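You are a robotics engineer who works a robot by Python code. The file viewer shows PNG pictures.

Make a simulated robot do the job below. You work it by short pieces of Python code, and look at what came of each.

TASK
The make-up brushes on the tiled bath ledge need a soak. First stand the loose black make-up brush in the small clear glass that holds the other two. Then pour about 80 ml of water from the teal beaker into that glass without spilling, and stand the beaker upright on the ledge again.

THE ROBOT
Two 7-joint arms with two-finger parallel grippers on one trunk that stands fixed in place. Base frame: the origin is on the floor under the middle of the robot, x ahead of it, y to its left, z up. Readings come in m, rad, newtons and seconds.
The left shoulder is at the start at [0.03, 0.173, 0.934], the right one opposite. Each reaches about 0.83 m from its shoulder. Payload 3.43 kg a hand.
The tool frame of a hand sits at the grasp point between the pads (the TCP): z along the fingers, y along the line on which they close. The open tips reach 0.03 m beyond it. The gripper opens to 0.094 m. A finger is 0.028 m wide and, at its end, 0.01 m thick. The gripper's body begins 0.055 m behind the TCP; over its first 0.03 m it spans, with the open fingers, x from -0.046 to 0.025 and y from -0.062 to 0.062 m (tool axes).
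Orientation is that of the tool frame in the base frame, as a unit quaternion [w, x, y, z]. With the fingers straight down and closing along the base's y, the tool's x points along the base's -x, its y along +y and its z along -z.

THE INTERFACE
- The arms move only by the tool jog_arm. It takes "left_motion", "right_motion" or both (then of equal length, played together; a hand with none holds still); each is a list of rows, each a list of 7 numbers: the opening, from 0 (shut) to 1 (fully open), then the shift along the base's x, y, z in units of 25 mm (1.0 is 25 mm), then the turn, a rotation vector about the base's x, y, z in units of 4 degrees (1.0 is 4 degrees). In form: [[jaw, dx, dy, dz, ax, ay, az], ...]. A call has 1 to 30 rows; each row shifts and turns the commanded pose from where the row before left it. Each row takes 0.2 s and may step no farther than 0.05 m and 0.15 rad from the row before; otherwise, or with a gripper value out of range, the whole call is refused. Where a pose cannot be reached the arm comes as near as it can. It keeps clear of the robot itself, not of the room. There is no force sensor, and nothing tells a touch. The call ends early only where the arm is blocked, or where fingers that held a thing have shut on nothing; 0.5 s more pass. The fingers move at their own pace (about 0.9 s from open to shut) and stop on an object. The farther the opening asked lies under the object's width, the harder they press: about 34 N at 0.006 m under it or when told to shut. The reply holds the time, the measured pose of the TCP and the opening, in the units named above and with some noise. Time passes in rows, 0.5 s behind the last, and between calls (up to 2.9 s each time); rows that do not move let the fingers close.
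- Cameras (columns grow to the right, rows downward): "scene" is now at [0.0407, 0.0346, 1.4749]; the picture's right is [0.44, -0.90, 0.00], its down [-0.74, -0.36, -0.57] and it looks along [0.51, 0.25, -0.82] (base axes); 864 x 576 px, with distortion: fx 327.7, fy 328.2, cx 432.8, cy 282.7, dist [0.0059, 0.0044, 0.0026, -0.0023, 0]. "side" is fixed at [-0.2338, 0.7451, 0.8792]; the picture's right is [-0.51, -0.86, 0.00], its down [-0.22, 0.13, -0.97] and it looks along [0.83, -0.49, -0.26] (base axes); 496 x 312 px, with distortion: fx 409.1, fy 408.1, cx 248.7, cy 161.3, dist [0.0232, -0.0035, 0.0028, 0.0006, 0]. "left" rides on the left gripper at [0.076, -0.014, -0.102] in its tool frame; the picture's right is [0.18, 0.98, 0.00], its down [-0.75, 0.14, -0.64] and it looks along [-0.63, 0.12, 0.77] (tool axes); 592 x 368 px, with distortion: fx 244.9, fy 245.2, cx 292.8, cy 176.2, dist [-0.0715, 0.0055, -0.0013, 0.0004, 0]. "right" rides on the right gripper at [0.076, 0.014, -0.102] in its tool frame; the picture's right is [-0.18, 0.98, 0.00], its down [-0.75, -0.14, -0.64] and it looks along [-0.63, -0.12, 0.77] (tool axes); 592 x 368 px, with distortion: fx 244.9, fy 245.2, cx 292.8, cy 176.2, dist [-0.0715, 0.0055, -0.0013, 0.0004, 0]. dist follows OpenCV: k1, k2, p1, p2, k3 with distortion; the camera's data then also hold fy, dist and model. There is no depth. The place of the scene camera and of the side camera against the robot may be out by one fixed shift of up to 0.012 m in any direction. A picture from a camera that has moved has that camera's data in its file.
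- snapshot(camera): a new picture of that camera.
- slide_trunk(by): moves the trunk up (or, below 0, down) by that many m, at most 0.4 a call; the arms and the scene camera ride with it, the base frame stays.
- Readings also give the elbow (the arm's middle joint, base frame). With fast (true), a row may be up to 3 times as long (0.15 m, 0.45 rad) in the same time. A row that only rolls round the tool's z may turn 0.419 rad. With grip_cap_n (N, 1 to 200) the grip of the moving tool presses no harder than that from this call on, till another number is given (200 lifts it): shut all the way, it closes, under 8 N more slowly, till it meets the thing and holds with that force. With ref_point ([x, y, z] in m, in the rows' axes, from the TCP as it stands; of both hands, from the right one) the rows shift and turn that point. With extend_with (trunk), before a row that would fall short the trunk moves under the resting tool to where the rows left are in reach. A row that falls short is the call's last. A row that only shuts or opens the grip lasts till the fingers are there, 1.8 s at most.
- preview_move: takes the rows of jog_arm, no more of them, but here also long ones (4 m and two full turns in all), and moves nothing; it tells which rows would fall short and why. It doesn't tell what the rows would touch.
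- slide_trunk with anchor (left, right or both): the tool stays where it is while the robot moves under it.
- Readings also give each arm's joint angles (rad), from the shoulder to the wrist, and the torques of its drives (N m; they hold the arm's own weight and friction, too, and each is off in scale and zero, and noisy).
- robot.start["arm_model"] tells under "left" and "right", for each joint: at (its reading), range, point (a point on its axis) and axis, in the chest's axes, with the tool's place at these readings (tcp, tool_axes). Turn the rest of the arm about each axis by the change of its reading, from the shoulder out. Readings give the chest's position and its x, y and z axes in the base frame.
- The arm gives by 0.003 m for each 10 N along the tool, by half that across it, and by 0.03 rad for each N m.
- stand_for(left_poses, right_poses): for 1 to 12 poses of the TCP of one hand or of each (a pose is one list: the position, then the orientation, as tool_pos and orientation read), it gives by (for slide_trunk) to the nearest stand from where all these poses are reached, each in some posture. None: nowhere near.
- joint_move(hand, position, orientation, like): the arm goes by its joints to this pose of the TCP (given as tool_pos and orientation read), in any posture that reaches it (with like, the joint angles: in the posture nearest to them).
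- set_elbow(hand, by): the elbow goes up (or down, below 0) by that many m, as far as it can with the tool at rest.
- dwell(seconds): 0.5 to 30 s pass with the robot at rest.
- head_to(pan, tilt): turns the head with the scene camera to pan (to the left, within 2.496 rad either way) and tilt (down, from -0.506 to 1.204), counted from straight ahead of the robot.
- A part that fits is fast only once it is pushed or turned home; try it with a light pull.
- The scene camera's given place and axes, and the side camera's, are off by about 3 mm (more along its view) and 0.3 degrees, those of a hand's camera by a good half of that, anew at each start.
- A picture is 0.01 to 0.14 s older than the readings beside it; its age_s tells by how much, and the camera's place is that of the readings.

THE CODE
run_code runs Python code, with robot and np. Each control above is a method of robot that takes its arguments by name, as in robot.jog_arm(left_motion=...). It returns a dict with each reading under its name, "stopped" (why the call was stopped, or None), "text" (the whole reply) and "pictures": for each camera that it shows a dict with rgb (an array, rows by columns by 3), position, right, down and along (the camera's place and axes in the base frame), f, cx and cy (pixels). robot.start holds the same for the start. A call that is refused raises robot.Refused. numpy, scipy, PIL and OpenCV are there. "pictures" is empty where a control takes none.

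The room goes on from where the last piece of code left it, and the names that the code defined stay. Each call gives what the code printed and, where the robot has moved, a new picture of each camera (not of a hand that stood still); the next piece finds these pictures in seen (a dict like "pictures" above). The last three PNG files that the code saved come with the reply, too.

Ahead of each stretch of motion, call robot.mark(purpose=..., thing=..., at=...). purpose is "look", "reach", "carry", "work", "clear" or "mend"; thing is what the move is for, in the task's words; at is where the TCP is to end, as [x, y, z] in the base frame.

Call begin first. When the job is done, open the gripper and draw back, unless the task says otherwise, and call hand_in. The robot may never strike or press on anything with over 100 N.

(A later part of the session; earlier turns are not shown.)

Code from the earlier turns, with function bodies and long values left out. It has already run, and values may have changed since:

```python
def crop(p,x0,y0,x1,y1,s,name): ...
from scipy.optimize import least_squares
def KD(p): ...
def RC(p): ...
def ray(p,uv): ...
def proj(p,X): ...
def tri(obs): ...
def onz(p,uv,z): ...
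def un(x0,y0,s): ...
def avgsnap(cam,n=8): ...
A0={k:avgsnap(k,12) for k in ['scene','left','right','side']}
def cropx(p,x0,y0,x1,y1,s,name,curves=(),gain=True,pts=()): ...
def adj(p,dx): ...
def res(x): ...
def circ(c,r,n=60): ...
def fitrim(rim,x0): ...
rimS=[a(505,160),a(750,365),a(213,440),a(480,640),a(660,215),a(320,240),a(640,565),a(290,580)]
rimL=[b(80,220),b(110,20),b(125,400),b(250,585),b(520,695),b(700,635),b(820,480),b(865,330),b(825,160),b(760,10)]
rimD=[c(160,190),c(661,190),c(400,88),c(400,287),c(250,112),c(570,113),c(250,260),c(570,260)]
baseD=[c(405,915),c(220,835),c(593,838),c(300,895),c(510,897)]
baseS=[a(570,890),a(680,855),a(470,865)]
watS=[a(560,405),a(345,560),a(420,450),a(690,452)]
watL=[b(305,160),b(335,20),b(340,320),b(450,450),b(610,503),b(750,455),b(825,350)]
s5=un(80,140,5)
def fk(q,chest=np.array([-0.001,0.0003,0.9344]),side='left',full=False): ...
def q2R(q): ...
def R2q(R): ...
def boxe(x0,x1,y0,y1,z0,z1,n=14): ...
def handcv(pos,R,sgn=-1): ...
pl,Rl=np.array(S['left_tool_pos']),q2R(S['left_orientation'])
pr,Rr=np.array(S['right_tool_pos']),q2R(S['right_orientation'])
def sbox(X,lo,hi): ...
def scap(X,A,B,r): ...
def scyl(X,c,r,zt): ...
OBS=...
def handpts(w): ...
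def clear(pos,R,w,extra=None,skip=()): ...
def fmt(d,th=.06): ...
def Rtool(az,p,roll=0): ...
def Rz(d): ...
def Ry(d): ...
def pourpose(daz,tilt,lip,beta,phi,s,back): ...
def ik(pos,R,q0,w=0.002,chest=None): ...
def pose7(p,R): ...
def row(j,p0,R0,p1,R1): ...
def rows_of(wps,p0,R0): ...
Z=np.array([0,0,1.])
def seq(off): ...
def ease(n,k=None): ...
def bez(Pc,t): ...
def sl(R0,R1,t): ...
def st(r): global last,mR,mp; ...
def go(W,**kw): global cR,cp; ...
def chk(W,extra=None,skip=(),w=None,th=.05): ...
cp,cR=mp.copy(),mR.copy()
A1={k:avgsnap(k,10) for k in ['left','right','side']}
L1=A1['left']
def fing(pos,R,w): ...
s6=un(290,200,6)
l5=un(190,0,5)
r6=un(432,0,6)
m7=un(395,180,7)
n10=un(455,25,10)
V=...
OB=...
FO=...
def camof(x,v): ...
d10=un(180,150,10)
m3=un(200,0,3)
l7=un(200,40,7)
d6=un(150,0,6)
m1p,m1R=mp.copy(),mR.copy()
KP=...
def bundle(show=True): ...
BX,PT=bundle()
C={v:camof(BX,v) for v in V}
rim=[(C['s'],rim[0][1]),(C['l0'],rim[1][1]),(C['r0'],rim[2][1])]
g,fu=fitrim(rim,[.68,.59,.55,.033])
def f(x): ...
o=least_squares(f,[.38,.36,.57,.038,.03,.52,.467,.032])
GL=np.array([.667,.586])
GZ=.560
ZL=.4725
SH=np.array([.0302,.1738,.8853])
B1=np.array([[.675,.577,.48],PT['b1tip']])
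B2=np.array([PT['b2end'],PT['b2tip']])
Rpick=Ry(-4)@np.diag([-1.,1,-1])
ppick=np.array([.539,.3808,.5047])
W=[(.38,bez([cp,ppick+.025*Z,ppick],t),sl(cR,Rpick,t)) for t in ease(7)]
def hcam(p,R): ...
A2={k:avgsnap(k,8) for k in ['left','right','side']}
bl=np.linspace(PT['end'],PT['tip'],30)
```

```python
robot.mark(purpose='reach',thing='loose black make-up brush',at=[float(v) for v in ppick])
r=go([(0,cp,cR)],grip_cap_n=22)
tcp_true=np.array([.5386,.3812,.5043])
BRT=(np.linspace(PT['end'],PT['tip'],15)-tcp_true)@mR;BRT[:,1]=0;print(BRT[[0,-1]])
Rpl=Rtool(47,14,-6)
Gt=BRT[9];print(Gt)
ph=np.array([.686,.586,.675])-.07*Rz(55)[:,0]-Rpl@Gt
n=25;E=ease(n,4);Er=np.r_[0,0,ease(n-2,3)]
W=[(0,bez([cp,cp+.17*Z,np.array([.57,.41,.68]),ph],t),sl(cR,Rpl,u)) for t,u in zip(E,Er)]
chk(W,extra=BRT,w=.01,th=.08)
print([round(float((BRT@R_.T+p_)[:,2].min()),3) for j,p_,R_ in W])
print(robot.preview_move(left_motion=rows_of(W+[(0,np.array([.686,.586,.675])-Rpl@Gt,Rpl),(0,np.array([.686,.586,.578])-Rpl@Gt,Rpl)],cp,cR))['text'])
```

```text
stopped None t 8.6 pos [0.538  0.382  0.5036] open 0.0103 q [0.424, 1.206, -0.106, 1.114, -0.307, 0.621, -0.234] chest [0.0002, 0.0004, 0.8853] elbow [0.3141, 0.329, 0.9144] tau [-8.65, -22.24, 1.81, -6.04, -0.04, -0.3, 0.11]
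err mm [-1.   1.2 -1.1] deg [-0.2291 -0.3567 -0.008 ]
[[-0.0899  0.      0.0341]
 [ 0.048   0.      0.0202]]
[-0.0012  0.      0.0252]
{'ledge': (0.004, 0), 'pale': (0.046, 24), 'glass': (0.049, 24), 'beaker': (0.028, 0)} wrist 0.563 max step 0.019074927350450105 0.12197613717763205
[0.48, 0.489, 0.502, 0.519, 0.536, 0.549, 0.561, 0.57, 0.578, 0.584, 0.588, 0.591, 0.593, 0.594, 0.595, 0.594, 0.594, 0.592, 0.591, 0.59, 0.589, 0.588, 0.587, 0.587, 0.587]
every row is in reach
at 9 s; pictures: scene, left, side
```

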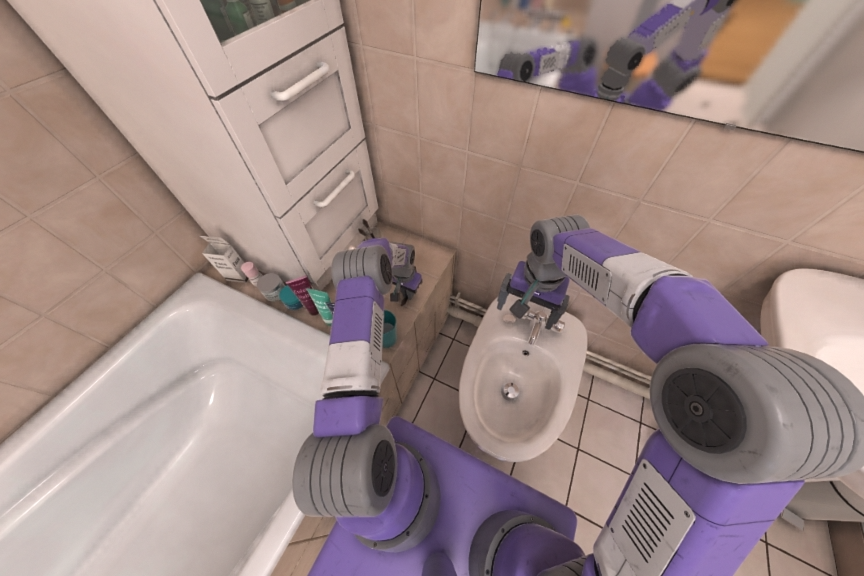

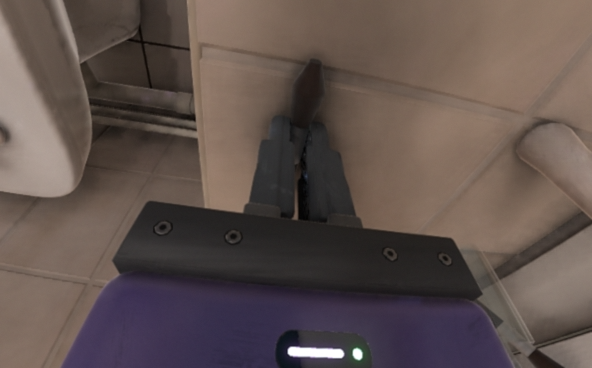

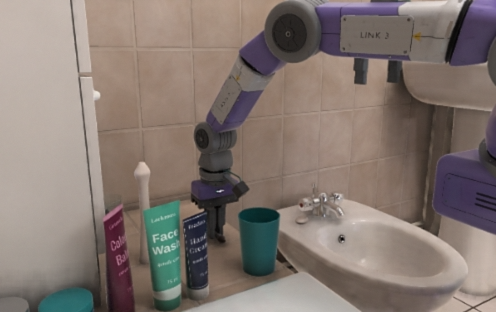

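```python
Lgrip=avgsnap('left',6)
robot.mark(purpose='carry',thing='loose black make-up brush',at=[float(v) for v in np.array([.686,.586,.578])-Rpl@Gt])
r=go(W)
A3={k:avgsnap(k,10) for k in ['left','right','side','scene']};R3=mR.copy();p3=mp.copy()
def cams_now(A,R): return {'l':hcam(A['left'],R),'d':adj(A['side'],BX[6:12]),'s':adj(A['scene'],BX[:6]),'r':adj(A['right'],np.r_[Rr@BX[18:21],Rr@BX[21:24]])}
C3=cams_now(A3,mR)
def gl(): return [circ([*GL,GZ],.035),circ([*GL,ZL],.03),np.r_[np.linspace(*B1,30),np.linspace(*B2,30)]]
cv=gl()+[BRT@mR.T+mp]
cropx(C3['l'],190,50,370,240,6,'a.png',cv)
cropx(C3['d'],100,110,230,240,8,'b.png',cv)
cropx(C3['s'],340,190,440,280,10,'c.png',cv)
```

```text
stopped None t 14.1 pos [0.6288 0.5125 0.6804] open 0.0102 q [-0.072, 1.344, -0.984, 1.37, -2.482, 0.585, 0.319] chest [0.0002, 0.0004, 0.8859] elbow [0.3488, 0.1972, 0.933] tau [-8.46, -20.26, -5.2, -5.78, 0.27, 1.34, 0.07]
err mm [-0.5113  1.3865 -1.878 ] deg [ 0.1073  0.3487 -0.0686]
at 14 s; pictures: scene, left, side, a.png, b.png, c.png
```

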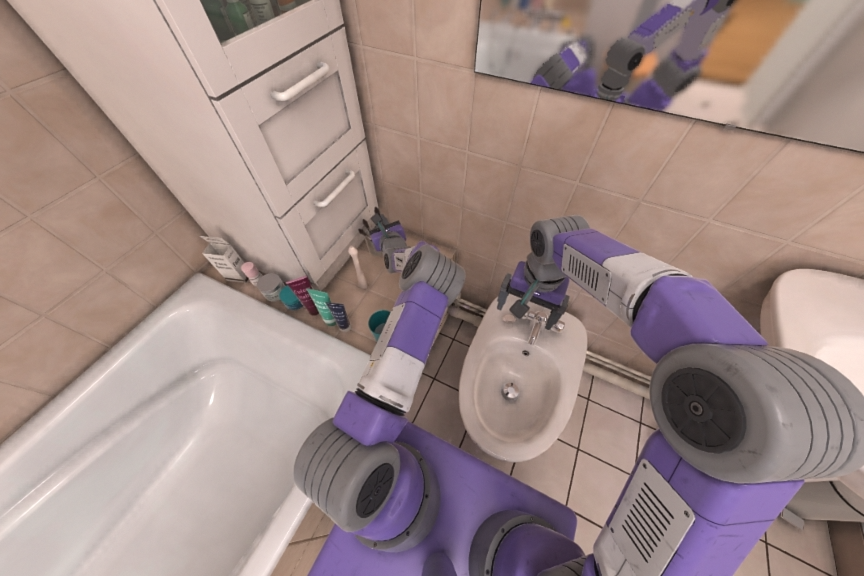

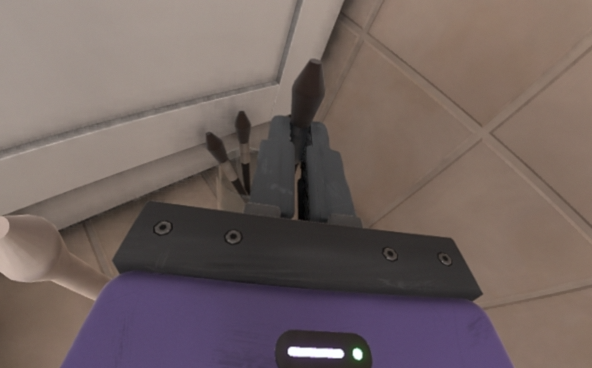

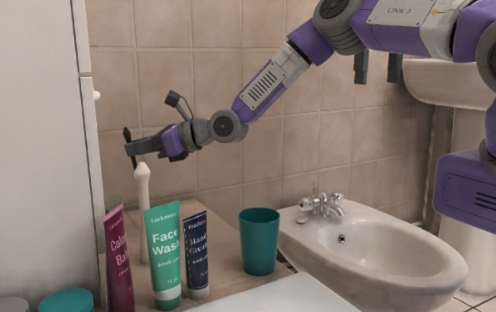

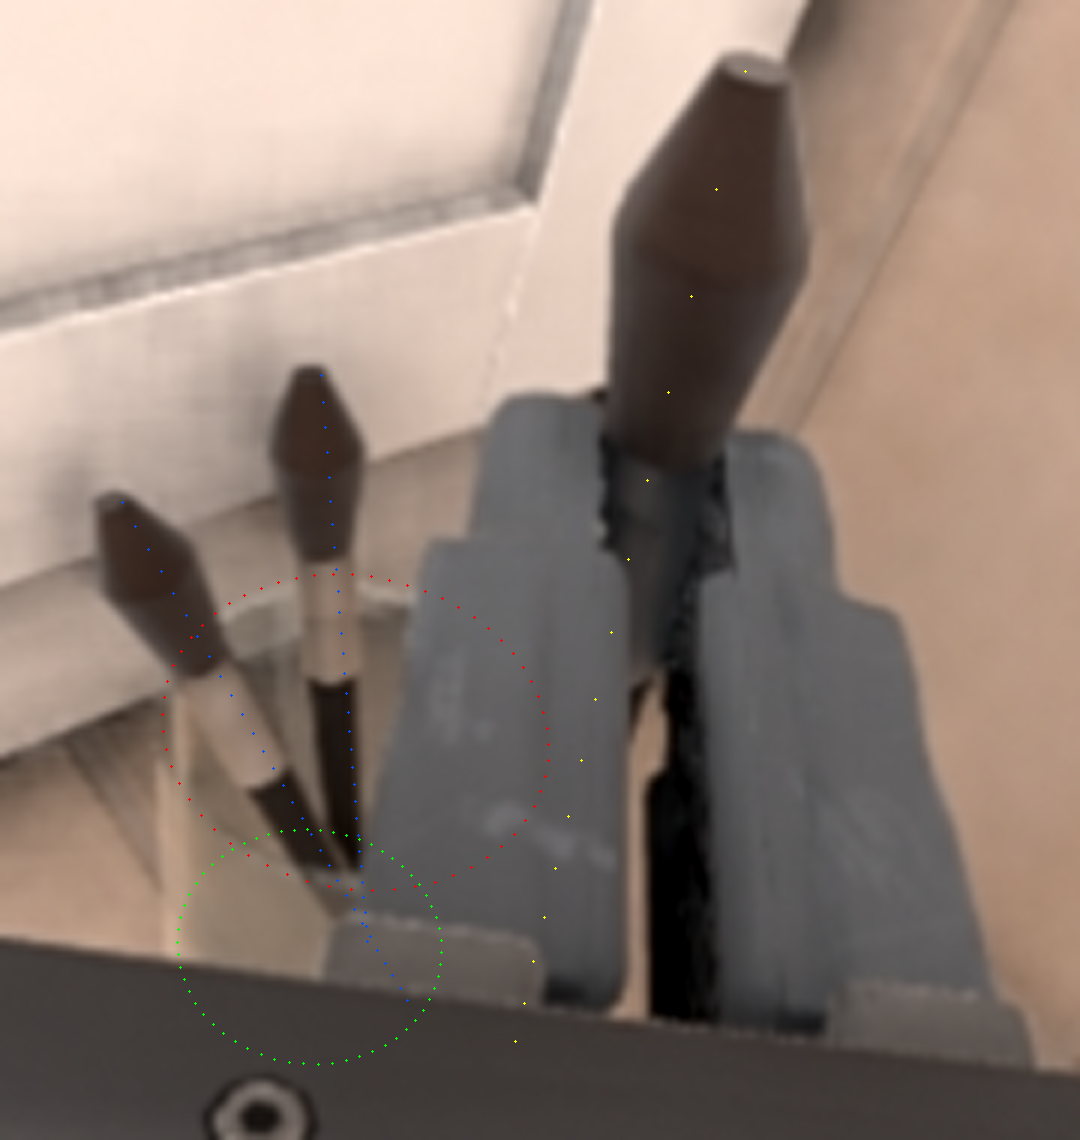

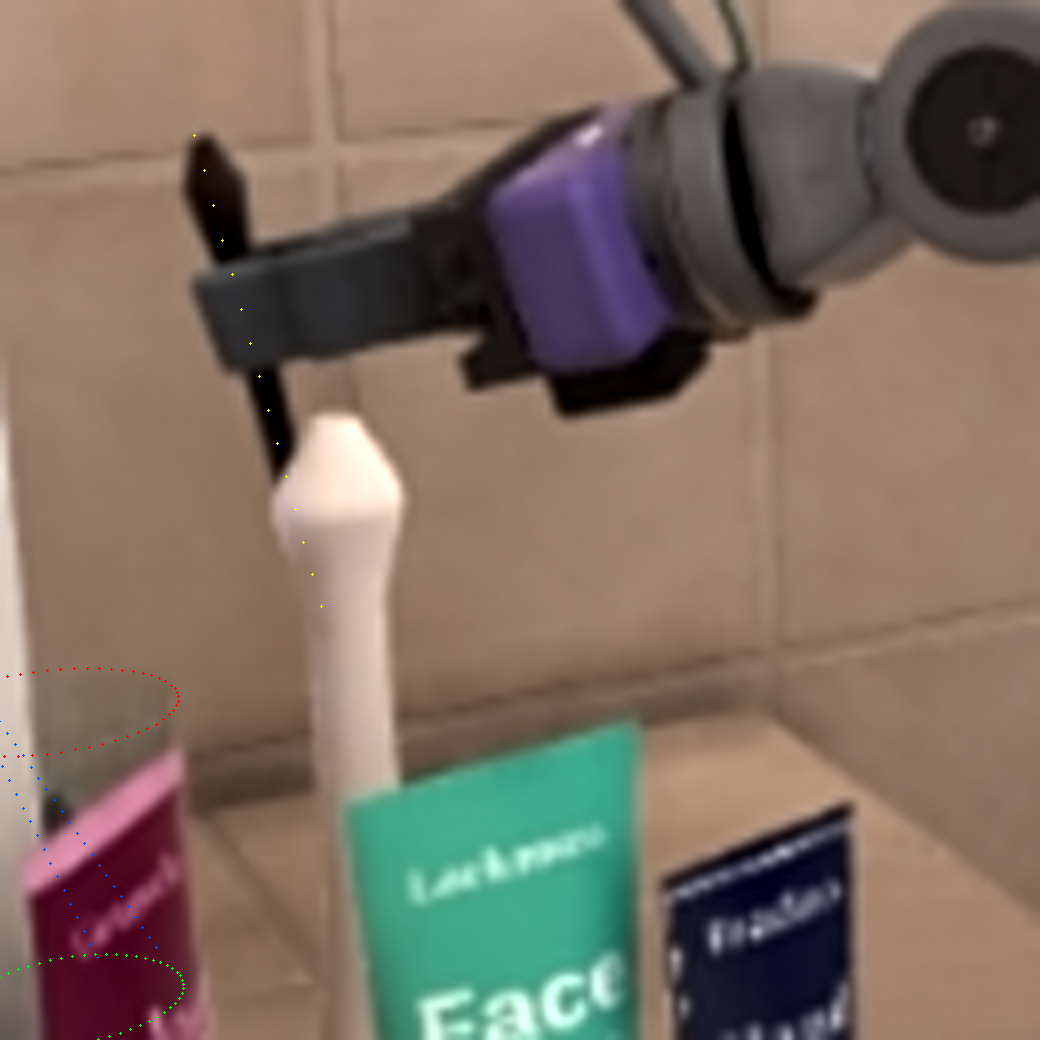

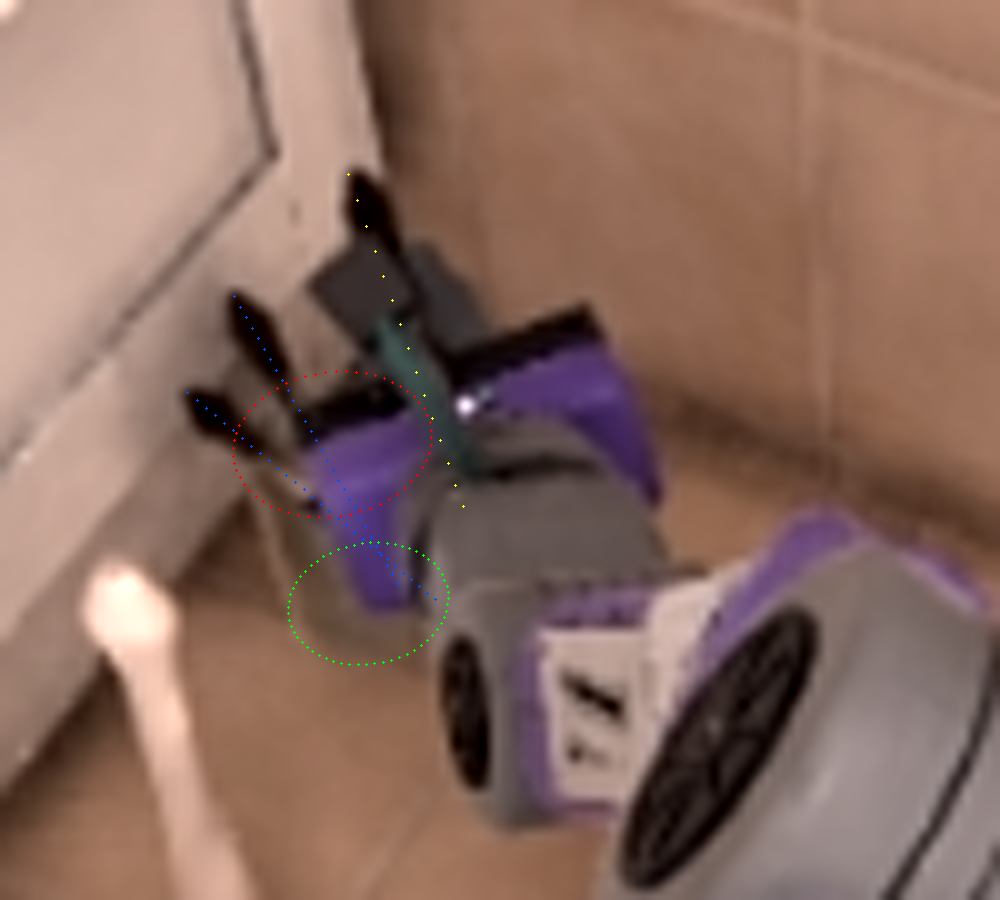

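```python
GL=np.array([.6660,.5868]);B1=np.array([[.671,.577,.48],[.672,.621,.6116]]);B2=np.array([[.6737,.561,.4795],[.6357,.619,.5995]])
def brad(s): return np.interp(s,[0,.075,.076,.104,.122,.139],[.003,.005,.0053,.0053,.008,.003])
def brush_spheres(A,B,n=40):
    return np.linspace(A,B,n),brad(np.linspace(0,.139,n))
SP=[brush_spheres(*B1),brush_spheres(*B2)]
def dbr(X): return np.min([ (np.linalg.norm(X[:,None]-c_[None],axis=2)-r_).min(1) for c_,r_ in SP],0)
def dglass(X):
    rr=np.linalg.norm(X[:,:2]-GL,axis=1); return scap(np.c_[rr,X[:,2],0*rr],[.029,ZL,0],[.0335,GZ-.0015,0],.0015)
OBS['br']=dbr;OBS['glass']=dglass
def fpts(w):
    return np.concatenate([boxe(-.014,.014,s*w/2,s*(w/2+.01),0,.03,15) for s in(1,-1)]+[boxe(-.014,.014,s*w/2,s*(w/2+.015),-.06,.005,30) for s in(1,-1)])
def evalp(G,R):
    pos=G-R@Gt; X,rr=brush_spheres(pos+R@BRT[0],pos+R@BRT[-1]); F=fpts(.018)@R.T+pos
    return dict(bb=(dbr(X)-rr).min(),bg=(dglass(X)-rr).min(),fb=dbr(F).min(),fg=dglass(F).min(),wr=np.linalg.norm(pos-.205*R[:,2]-SH)),X[0]-[*GL,0]
out=[]
for p_ in(12,15,18):
  for ro in(-10,-7,-4,-1,2):
    for dx in(.014,.016,.018,.02,.022):
      for dy in(-.004,-.002,0,.002,.004):
        R=Rtool(47,p_,ro);G=np.r_[GL+[dx,dy],.578];e,en=evalp(G,R)
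        u=R@(BRT[-1]-BRT[0]);out.append((min(e['bb'],e['bg'],e['fb']),p_,ro,dx,dy,{k:round(float(v),4) for k,v in e.items()},en.round(4),round(np.degrees(np.arctan2(np.hypot(*u[:2]),u[2]))),round(np.degrees(np.arctan2(u[1],u[0])))))
out.sort(key=lambda x:-x[0])
for p_ in(12,15,18):
    for x in [x for x in out if x[1]==p_][:6]: print(x[1:])
```

```text
(12, -1, 0.022, -0.004, {'bb': 0.0064, 'bg': 0.0049, 'fb': 0.0034, 'fg': 0.0047, 'wr': 0.6172}, array([ 0.0165, -0.0122,  0.4894]), 6, 56)
(12, -4, 0.014, -0.004, {'bb': 0.0031, 'bg': 0.006, 'fb': 0.0034, 'fg': 0.0058, 'wr': 0.6107}, array([ 0.0119, -0.0153,  0.4896]), 7, 80)
(12, -4, 0.016, -0.004, {'bb': 0.0047, 'bg': 0.0047, 'fb': 0.0028, 'fg': 0.0057, 'wr': 0.6123}, array([ 0.0139, -0.0153,  0.4896]), 7, 80)
(12, -4, 0.018, -0.004, {'bb': 0.0064, 'bg': 0.0033, 'fb': 0.0027, 'fg': 0.0055, 'wr': 0.6139}, array([ 0.0159, -0.0153,  0.4896]), 7, 80)
(12, -1, 0.02, -0.004, {'bb': 0.0047, 'bg': 0.0064, 'fb': 0.0027, 'fg': 0.0047, 'wr': 0.6156}, array([ 0.0145, -0.0122,  0.4894]), 6, 56)
(12, -1, 0.018, -0.004, {'bb': 0.003, 'bg': 0.0079, 'fb': 0.0024, 'fg': 0.0048, 'wr': 0.6139}, array([ 0.0125, -0.0122,  0.4894]), 6, 56)
(15, -1, 0.022, -0.004, {'bb': 0.0042, 'bg': 0.0049, 'fb': 0.0036, 'fg': 0.0046, 'wr': 0.6149}, array([ 0.0134, -0.0155,  0.4901]), 9, 53)
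(15, -1, 0.02, -0.004, {'bb': 0.0025, 'bg': 0.0062, 'fb': 0.003, 'fg': 0.0047, 'wr': 0.6132}, array([ 0.0114, -0.0155,  0.4901]), 9, 53)
(15, -4, 0.018, -0.004, {'bb': 0.0023, 'bg': 0.0028, 'fb': 0.0032, 'fg': 0.0054, 'wr': 0.6115}, array([ 0.0128, -0.0187,  0.4903]), 10, 70)
(15, -1, 0.022, -0.002, {'bb': 0.0046, 'bg': 0.0064, 'fb': 0.002, 'fg': 0.0046, 'wr': 0.6157}, array([ 0.0134, -0.0135,  0.4901]), 9, 53)
(15, -4, 0.022, -0.002, {'bb': 0.0067, 'bg': 0.0018, 'fb': 0.0023, 'fg': 0.0052, 'wr': 0.6156}, array([ 0.0168, -0.0167,  0.4903]), 10, 70)
(15, -4, 0.02, -0.004, {'bb': 0.0042, 'bg': 0.0016, 'fb': 0.0034, 'fg': 0.0053, 'wr': 0.6132}, array([ 0.0148, -0.0187,  0.4903]), 10, 70)
(18, -4, 0.022, -0.002, {'bb': 0.003, 'bg': 0.0012, 'fb': 0.0026, 'fg': 0.0052, 'wr': 0.6141}, array([ 0.0137, -0.02  ,  0.4911]), 13, 65)
(18, -4, 0.02, -0.002, {'bb': 0.0011, 'bg': 0.0023, 'fb': 0.0019, 'fg': 0.0053, 'wr': 0.6125}, array([ 0.0117, -0.02  ,  0.4911]), 13, 65)
(18, -4, 0.022, 0, {'bb': 0.0035, 'bg': 0.0029, 'fb': 0.0009, 'fg': 0.0052, 'wr': 0.6149}, array([ 0.0137, -0.018 ,  0.4911]), 13, 65)
(18, -1, 0.022, -0.002, {'bb': 0.0007, 'bg': 0.0057, 'fb': 0.0021, 'fg': 0.0046, 'wr': 0.6141}, array([ 0.0102, -0.0169,  0.4909]), 12, 52)
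(18, -1, 0.022, 0, {'bb': 0.0018, 'bg': 0.0074, 'fb': 0.0006, 'fg': 0.0046, 'wr': 0.615}, array([ 0.0102, -0.0149,  0.4909]), 12, 52)
(18, -4, 0.02, -0.004, {'bb': 0.001, 'bg': 0.0006, 'fb': 0.0038, 'fg': 0.0053, 'wr': 0.6116}, array([ 0.0117, -0.022 ,  0.4911]), 13, 65)
at 14 s; pictures: none, as the robot has not moved
```

```python
OFF=np.array([-.0005,.0013,-.0015])
Rpl=Rtool(47,15,-3.5);ppl=np.r_[GL+[.020,-.003],.5775]-Rpl@Gt-OFF
def polypath(Pts,rad,n,k=3,wz=None):
    # polyline with rounded corners, sampled with eased speed
    Pts=[np.array(x,float) for x in Pts];D=[Pts[0]]
    for i in range(1,len(Pts)-1):
        u=Pts[i-1]-Pts[i];v=Pts[i+1]-Pts[i];r_=rad[i-1]
        r1,r2=(r_,r_) if np.isscalar(r_) else r_
        D+=[bez([Pts[i]+u/np.linalg.norm(u)*r1,Pts[i],Pts[i]+v/np.linalg.norm(v)*r2],t) for t in np.linspace(0,1,20)]
    D=np.array(D+[Pts[-1]]);s=np.r_[0,np.cumsum(np.linalg.norm(np.diff(D,axis=0),axis=1))]
    return np.array([[np.interp(t*s[-1],s,D[:,j]) for j in range(3)] for t in ease(n,k)])
top=ppl+.098*Z
n=19;Pp=polypath([cp,top,ppl],[(.04,.022)],n,4)
W=[(0,p_,sl(cR,Rpl,min(1,(i+1)/8))) for i,p_ in enumerate(Pp)]
for j,p_,R_ in W:
    e,en=evalp(p_+OFF+R_@Gt,R_);print({k:round(float(v),4) for k,v in e.items()},en)
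chk(W,w=.01)
pv=robot.preview_move(left_motion=rows_of(W,cp,cR))['text'];print(pv)
if pv.startswith('every'):
    robot.mark(purpose='carry',thing='loose black make-up brush',at=[float(v) for v in ppl])
    r=go(W)
    A4={k:avgsnap(k,10) for k in ['left','right','side','scene']};R4=mR.copy();p4=mp.copy();C4=cams_now(A4,mR)
    cv=gl()+[BRT@mR.T+mp]
    cropx(C4['l'],180,40,380,240,5,'a.png',cv)
    cropx(C4['d'],90,140,190,240,10,'b.png',cv)
    cropx(C4['r'],522,90,592,170,12,'c.png',cv)
```

```text
{'bb': 0.0792, 'bg': 0.0449, 'fb': 0.092, 'fg': 0.1002, 'wr': 0.526} [-0.0223 -0.0712  0.5858]
{'bb': 0.0762, 'bg': 0.0419, 'fb': 0.0898, 'fg': 0.0997, 'wr': 0.5291} [-0.0204 -0.068   0.5858]
{'bb': 0.0713, 'bg': 0.0373, 'fb': 0.0862, 'fg': 0.0991, 'wr': 0.5344} [-0.0171 -0.0627  0.586 ]
{'bb': 0.0649, 'bg': 0.0317, 'fb': 0.0792, 'fg': 0.099, 'wr': 0.5418} [-0.0121 -0.0553  0.5863]
{'bb': 0.0581, 'bg': 0.0268, 'fb': 0.0715, 'fg': 0.0998, 'wr': 0.5503} [-0.0064 -0.047   0.5865]
{'bb': 0.052, 'bg': 0.0236, 'fb': 0.0641, 'fg': 0.1009, 'wr': 0.5591} [-0.0007 -0.0386  0.5861]
{'bb': 0.0443, 'bg': 0.0215, 'fb': 0.0565, 'fg': 0.0992, 'wr': 0.5682} [ 0.0049 -0.0304  0.5843]
{'bb': 0.0359, 'bg': 0.0187, 'fb': 0.0481, 'fg': 0.095, 'wr': 0.5773} [ 0.01   -0.0227  0.58  ]
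{'bb': 0.0294, 'bg': 0.0129, 'fb': 0.0386, 'fg': 0.0868, 'wr': 0.5847} [ 0.0136 -0.0179  0.5719]
{'bb': 0.0258, 'bg': 0.0072, 'fb': 0.0304, 'fg': 0.0766, 'wr': 0.5885} [ 0.0142 -0.0171  0.5617]
{'bb': 0.0232, 'bg': 0.0063, 'fb': 0.0241, 'fg': 0.0663, 'wr': 0.5917} [ 0.0142 -0.0171  0.5514]
{'bb': 0.0203, 'bg': 0.0058, 'fb': 0.0182, 'fg': 0.0561, 'wr': 0.595} [ 0.0142 -0.0171  0.5412]
{'bb': 0.0175, 'bg': 0.0053, 'fb': 0.0127, 'fg': 0.0458, 'wr': 0.5984} [ 0.0142 -0.0171  0.5309]
{'bb': 0.0132, 'bg': 0.0047, 'fb': 0.0099, 'fg': 0.0355, 'wr': 0.602} [ 0.0142 -0.0171  0.5206]
{'bb': 0.0092, 'bg': 0.0042, 'fb': 0.0078, 'fg': 0.0253, 'wr': 0.6058} [ 0.0142 -0.0171  0.5103]
{'bb': 0.0062, 'bg': 0.0037, 'fb': 0.0058, 'fg': 0.0163, 'wr': 0.6092} [ 0.0142 -0.0171  0.5013]
{'bb': 0.0048, 'bg': 0.0034, 'fb': 0.0038, 'fg': 0.0099, 'wr': 0.6117} [ 0.0142 -0.0171  0.4949]
{'bb': 0.0043, 'bg': 0.0032, 'fb': 0.0027, 'fg': 0.006, 'wr': 0.6133} [ 0.0142 -0.0171  0.491 ]
{'bb': 0.0041, 'bg': 0.0031, 'fb': 0.0022, 'fg': 0.0047, 'wr': 0.6138} [ 0.0142 -0.0171  0.4897]
{'cab': (0.039, 18), 'pale': (0.038, 18), 'glass': (0.006, 18), 'br': (0.007, 18)} wrist 0.613 max step 0.010288613398837465 0.0058742392627506145
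every row is in reach
stopped None t 18.2 pos [0.6698 0.5658 0.5856] open 0.0102 q [0.311, 1.681, -1.059, 0.579, -1.932, 0.365, -0.195] chest [0.0002, 0.0005, 0.8859] elbow [0.3241, 0.2748, 0.7943] tau [-9.1, -23.11, -3.03, -6.36, -0.32, 1.28, 0.13]
err mm [-0.2909  0.786  -1.102 ] deg [0.1158 0.1297 0.051 ]
at 18 s; pictures: scene, left, side, a.png, b.png, c.png
```

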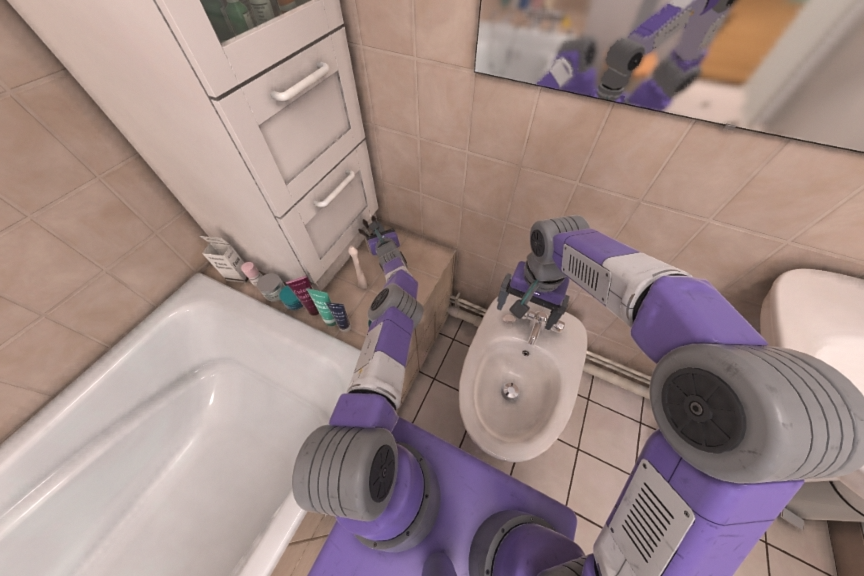

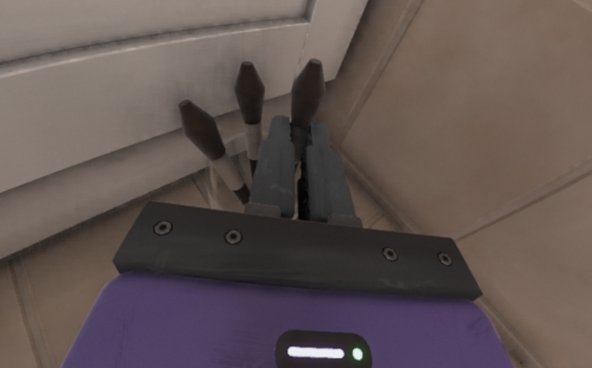

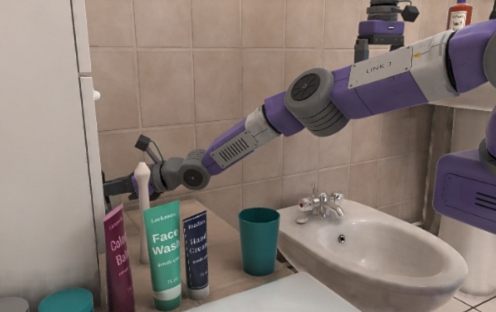

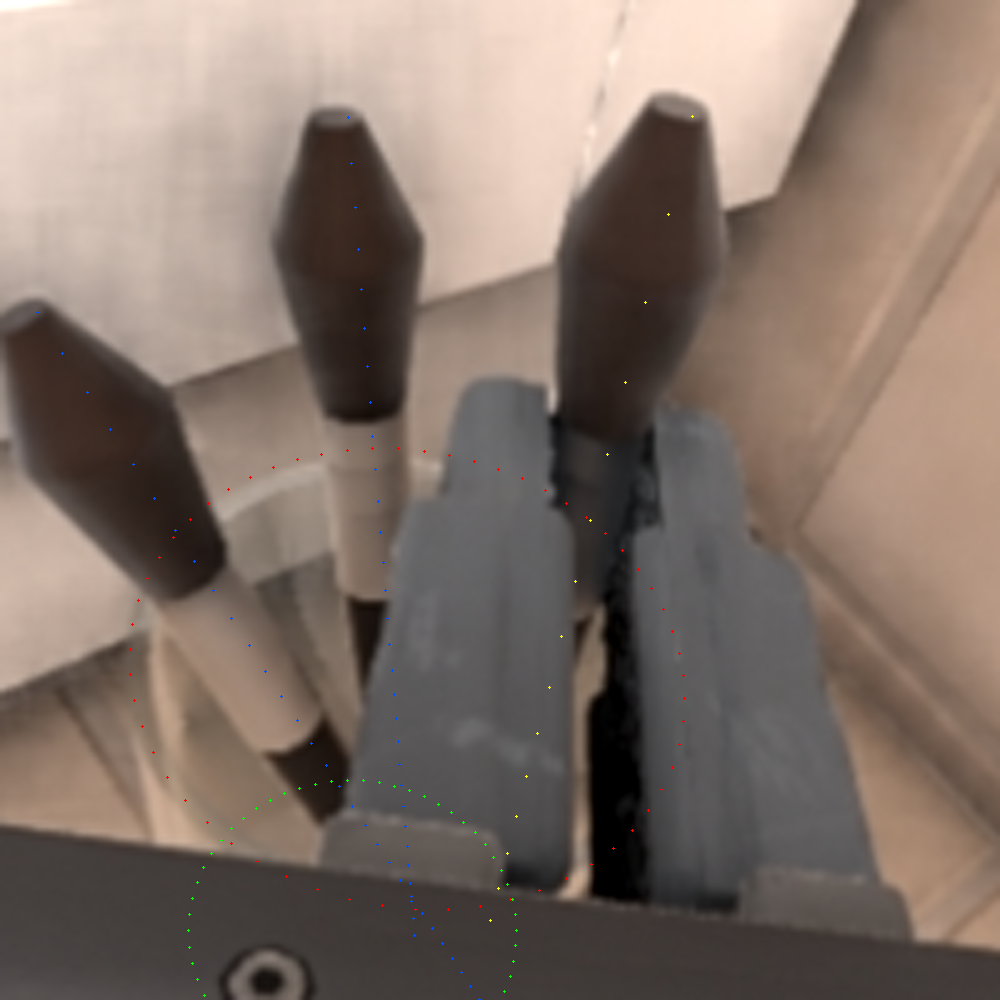

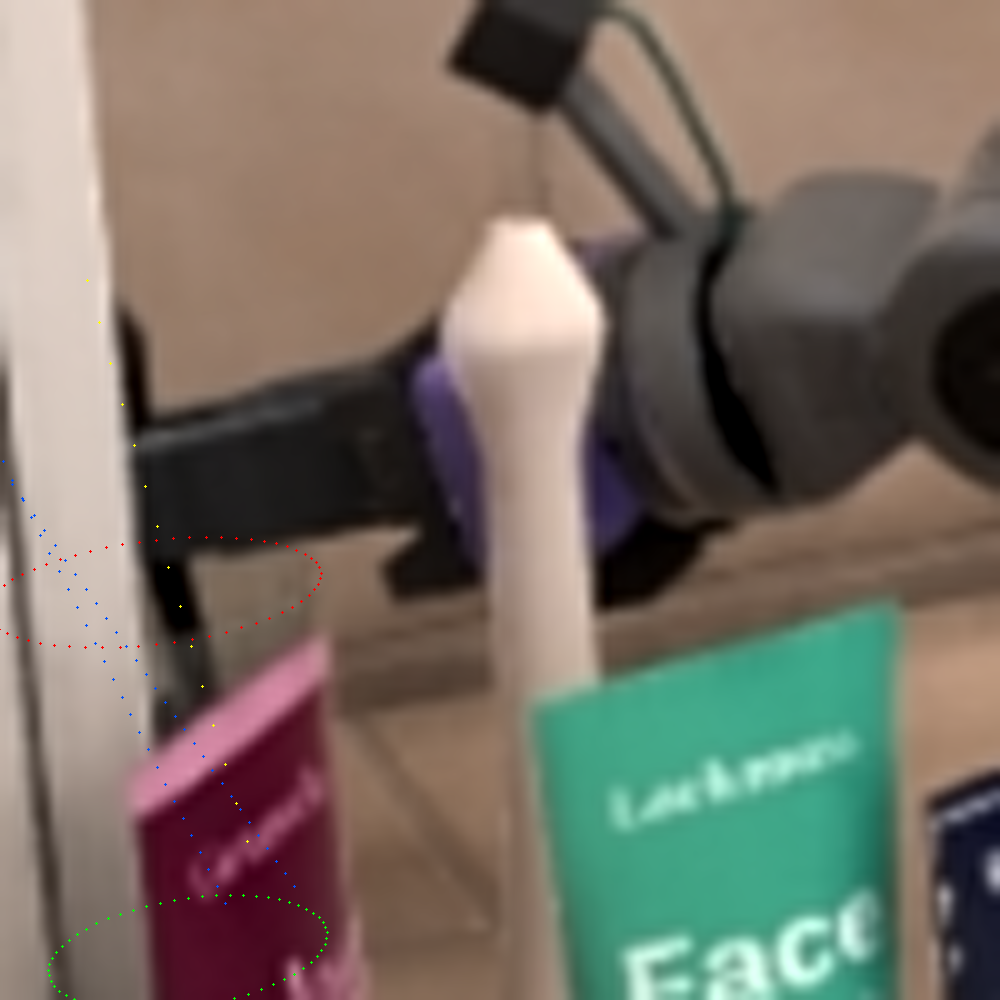

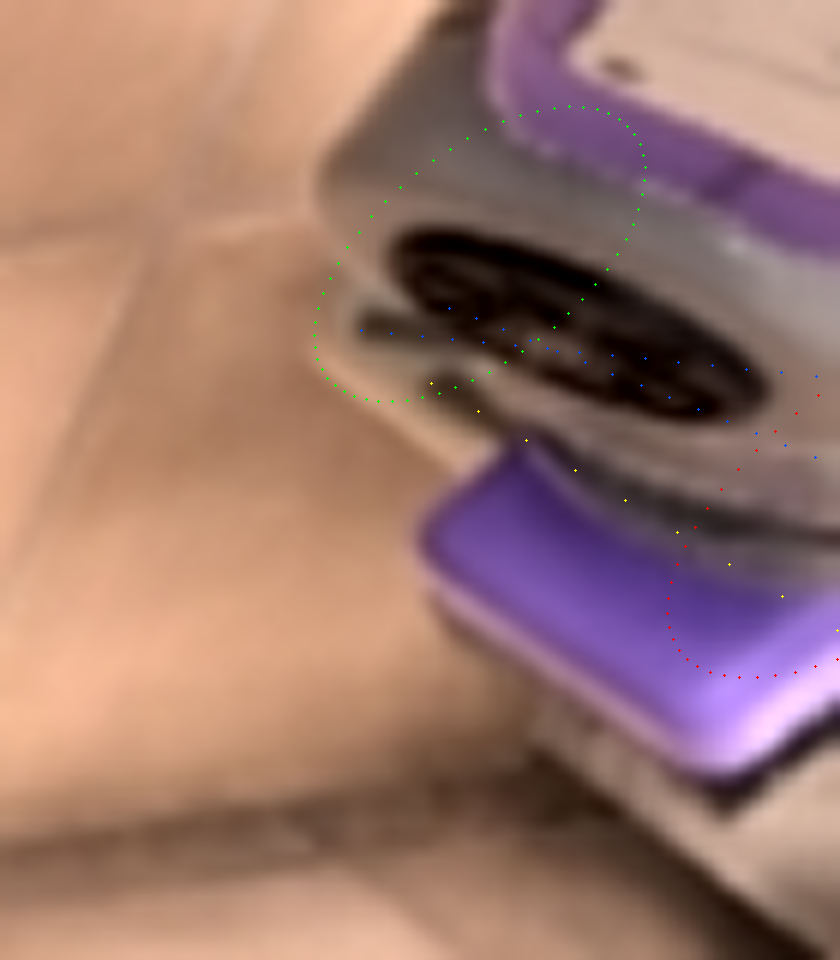

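```python
pb=cp-.085*cR[:,2]+.012*Z+np.array([-.008,.004,0])
robot.mark(purpose='clear',thing='loose black make-up brush',at=[float(v) for v in pb])
E=ease(9)
W=[(.2,cp.copy(),cR.copy()),(.2,cp.copy(),cR.copy())]+[(.2+.8*np.clip((t-.25)/.7,0,1),bez([cp,cp-.04*cR[:,2],pb],t),cR.copy()) for t in E]
chk(W)
r=go(W)
A5={k:avgsnap(k,10) for k in ['left','right','side','scene']};R5=mR.copy();p5=mp.copy();C5=cams_now(A5,mR)
cv=gl()
cropx(C5['l'],200,20,380,240,5,'a.png',cv)
cropx(C5['l'],200,20,380,240,5,'b.png')
cropx(C5['r'],522,90,592,170,12,'c.png',cv)
```

```text
{'cab': (0.036, 1), 'pale': (0.013, 10), 'glass': (0.006, 0), 'br': (0.004, 1)} wrist 0.613 max step 0.015908039766721453 0.0
stopped None t 21.1 pos [0.6055 0.5098 0.6196] open 0.0934 q [-0.059, 1.515, -1.056, 1.368, -2.473, 0.618, 0.452] chest [0.0002, 0.0003, 0.8852] elbow [0.352, 0.1834, 0.8811] tau [-8.95, -19.86, -5.61, -4.13, 0.44, 1.03, 0.05]
err mm [-0.5963  0.8329 -1.1016] deg [0.0769 0.039  0.172 ]
at 21 s; pictures: scene, left, side, a.png, b.png, c.png
```

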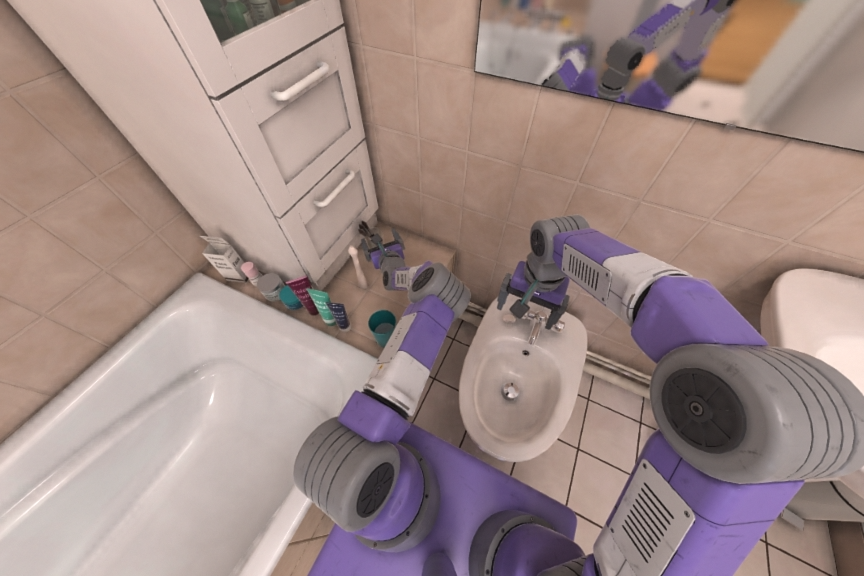

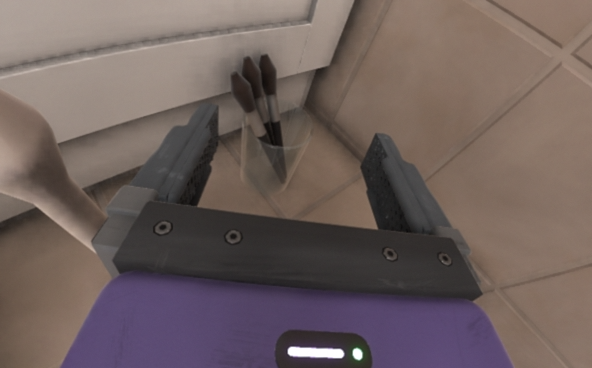

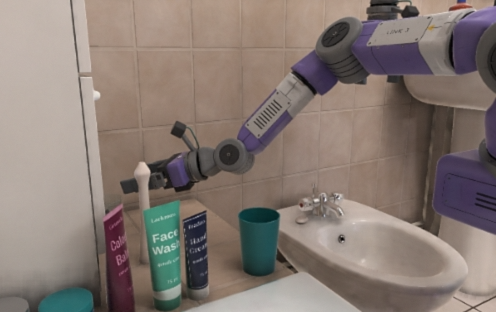

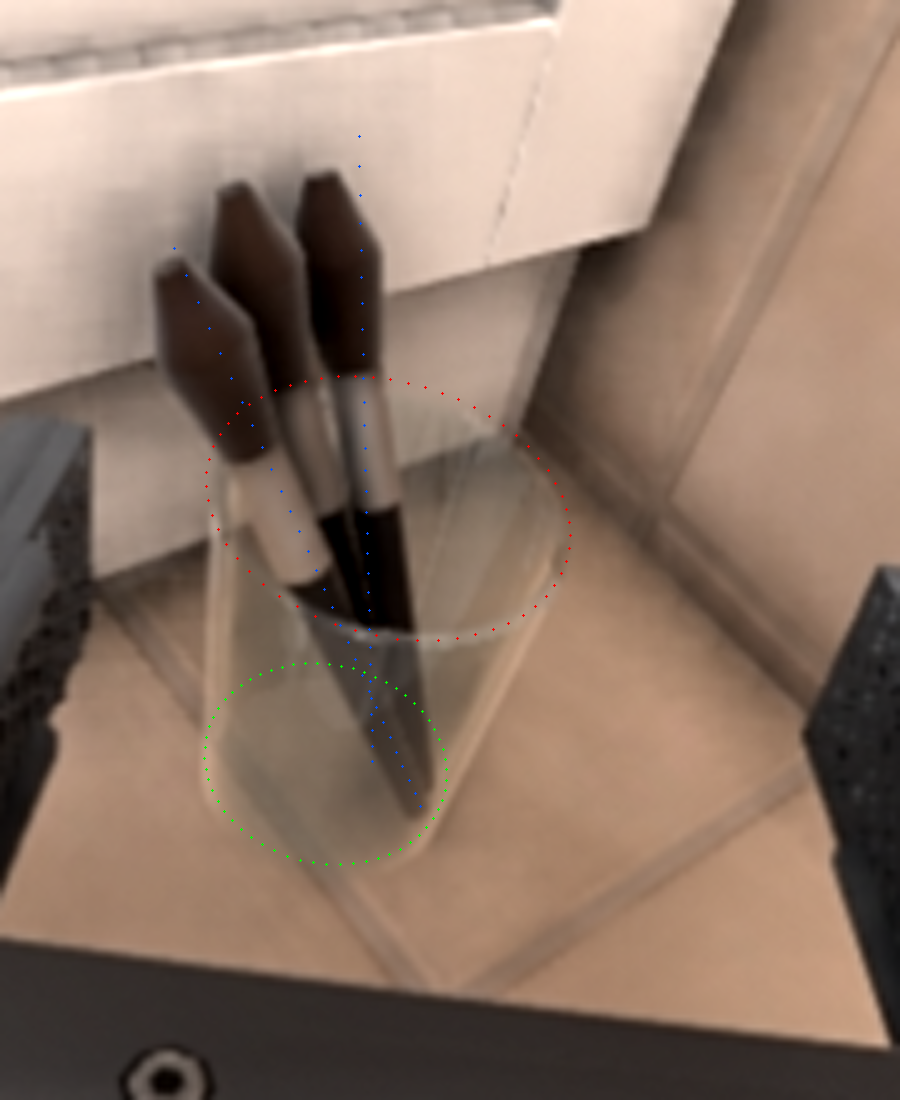

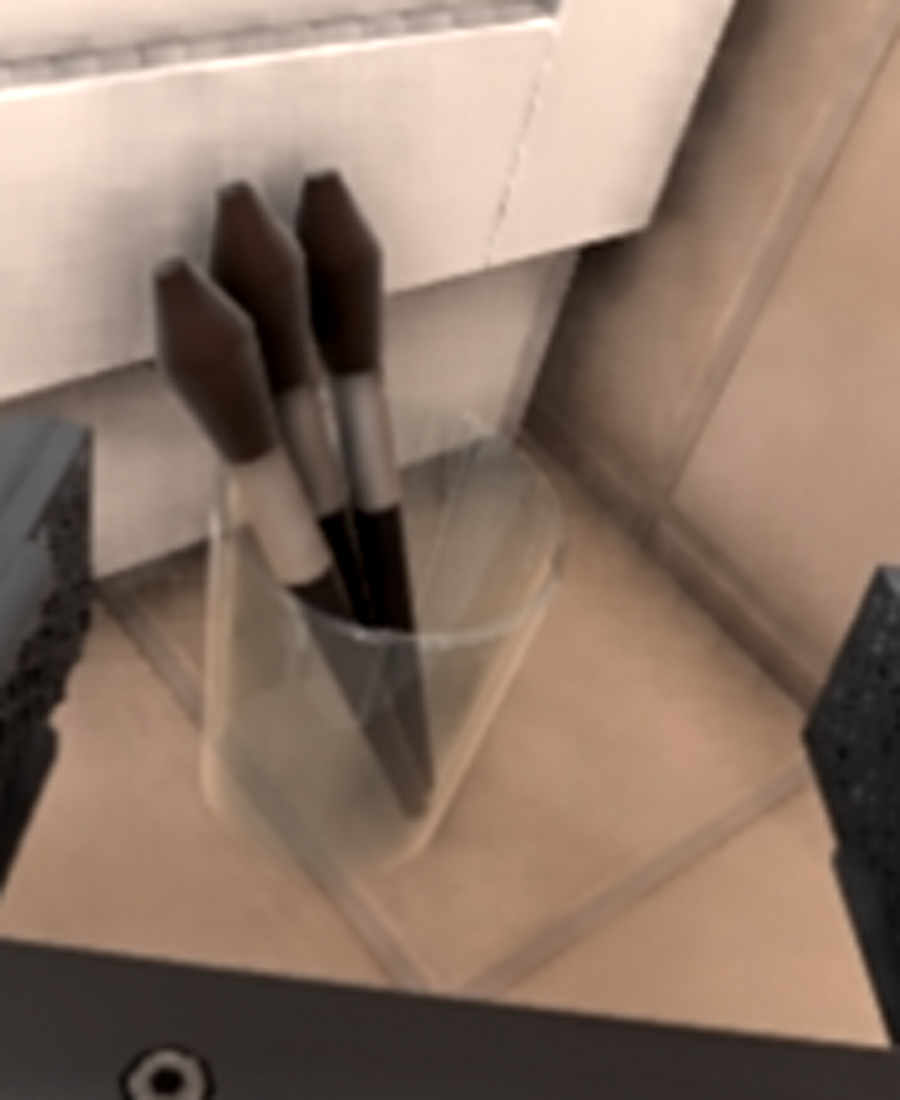

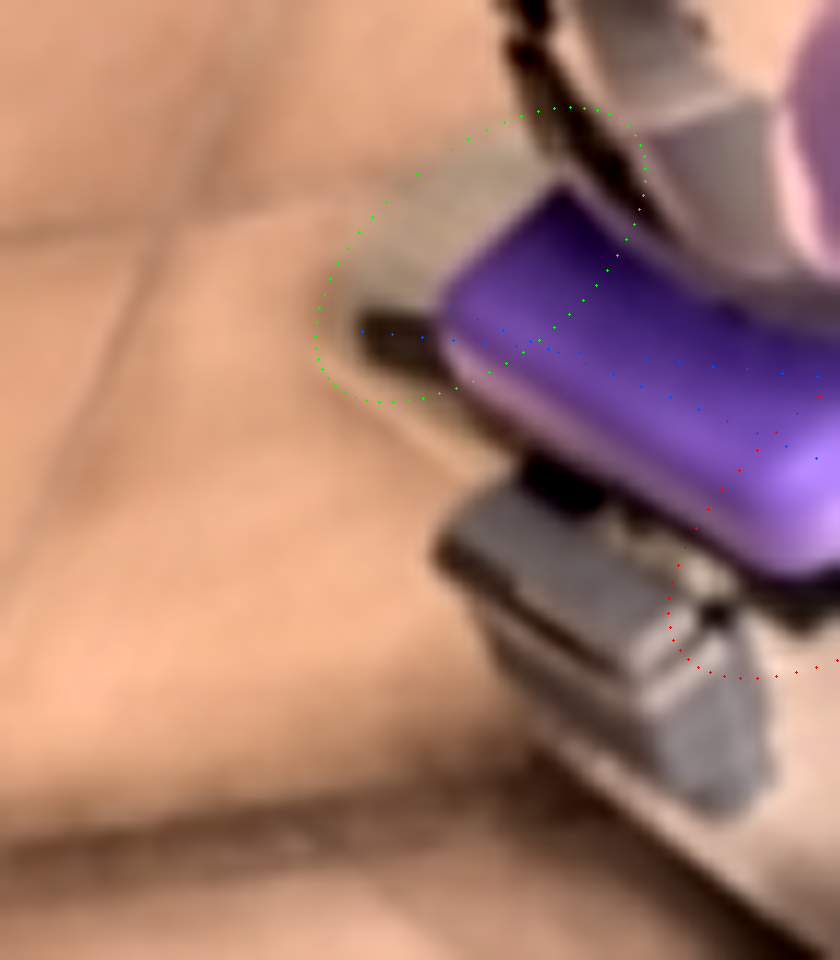

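```python
k5=un(200,20,5);k4=un(180,40,5);k3=un(190,50,6);e8=un(100,110,8)
rim2=[(C5['l'],[k5(360,640),k5(430,646),k5(500,635),k5(545,600),k5(566,535),k5(530,455),k5(470,410),k5(213,490),k5(290,607)]),
(C4['l'],[k4(230,507),k4(300,466),k4(425,459),k4(147,650)]),(C3['l'],[k3(240,605),k3(390,585),k3(170,720),k3(340,888)]),(C['l1'],[m7(738,645)]),(C3['d'],[e8(178,700),e8(90,668)])]
g,fu=fitrim(rim2+rim,[.667,.586,.56,.033]);print(g,fu)
gb=[k5(205,790),k5(400,866),k5(437,825),k5(235,835)]
for z in(.470,.4725): print(z,[np.linalg.norm(onz(C5['l'],uv,z)[:2]-g[:2]).round(4) for uv in gb])
print('bath corner',tri([(C['s'],s6(603,1022)),(C['d'],s5(1120,662))]))
for z in(.48,.49,.5): print(z,onz(C['s'],s6(400,907),z),onz(C['d'],s5(820,757),z),onz(C['l0'],l5(1100,17),z))
print('pale',tri([(C3['l'],(4,227)),(C['d'],s5(312,112)),(C['l0'],l5(719,778))]))
tipsN=[]
for uv in[k5(170,265),k5(232,187),k5(320,178)]:
    X=onz(C5['l'],uv,.598);tipsN.append(X);print(X)
cropx(C5['s'],340,200,420,280,12,'a.png',[circ(g[:3],g[3]),np.array(tipsN)])
```

```text
[0.6664 0.5856 0.5601 0.0345] [ 0.002   0.0011  0.0011 -0.0003 -0.0014 -0.0013 -0.0009  0.0003  0.0014 -0.0007  0.0003 -0.0004 -0.0005 -0.0008 -0.0001 -0.0011 -0.      0.0008 -0.0001
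  0.0005  0.0006 -0.0007 -0.0014  0.0035  0.0031 -0.0012  0.0004  0.0011  0.0001  0.     -0.0013  0.0003 -0.0022  0.001  -0.0022 -0.0011 -0.0002]
0.47 [np.float64(0.0317), np.float64(0.0318), np.float64(0.0302), np.float64(0.0313)]
0.4725 [np.float64(0.0323), np.float64(0.0328), np.float64(0.0305), np.float64(0.0324)]
bath corner (array([0.2976, 0.3158, 0.483 ]), array([0.0008, 0.0008]))
0.48 [0.3064 0.4465 0.48  ] [0.3032 0.4402 0.48  ] [0.303  0.6484 0.48  ]
0.49 [0.3037 0.4424 0.49  ] [0.2898 0.448  0.49  ] [0.3031 0.6444 0.49  ]
0.5 [0.301  0.4383 0.5   ] [0.2763 0.4557 0.5   ] [0.3032 0.6403 0.5   ]
pale (array([0.5115, 0.5441, 0.6755]), array([0.0014, 0.0016, 0.0005]))
[0.6339 0.6171 0.598 ]
[0.6559 0.6332 0.598 ]
[0.6731 0.6307 0.598 ]
at 21 s; pictures: a.png
```

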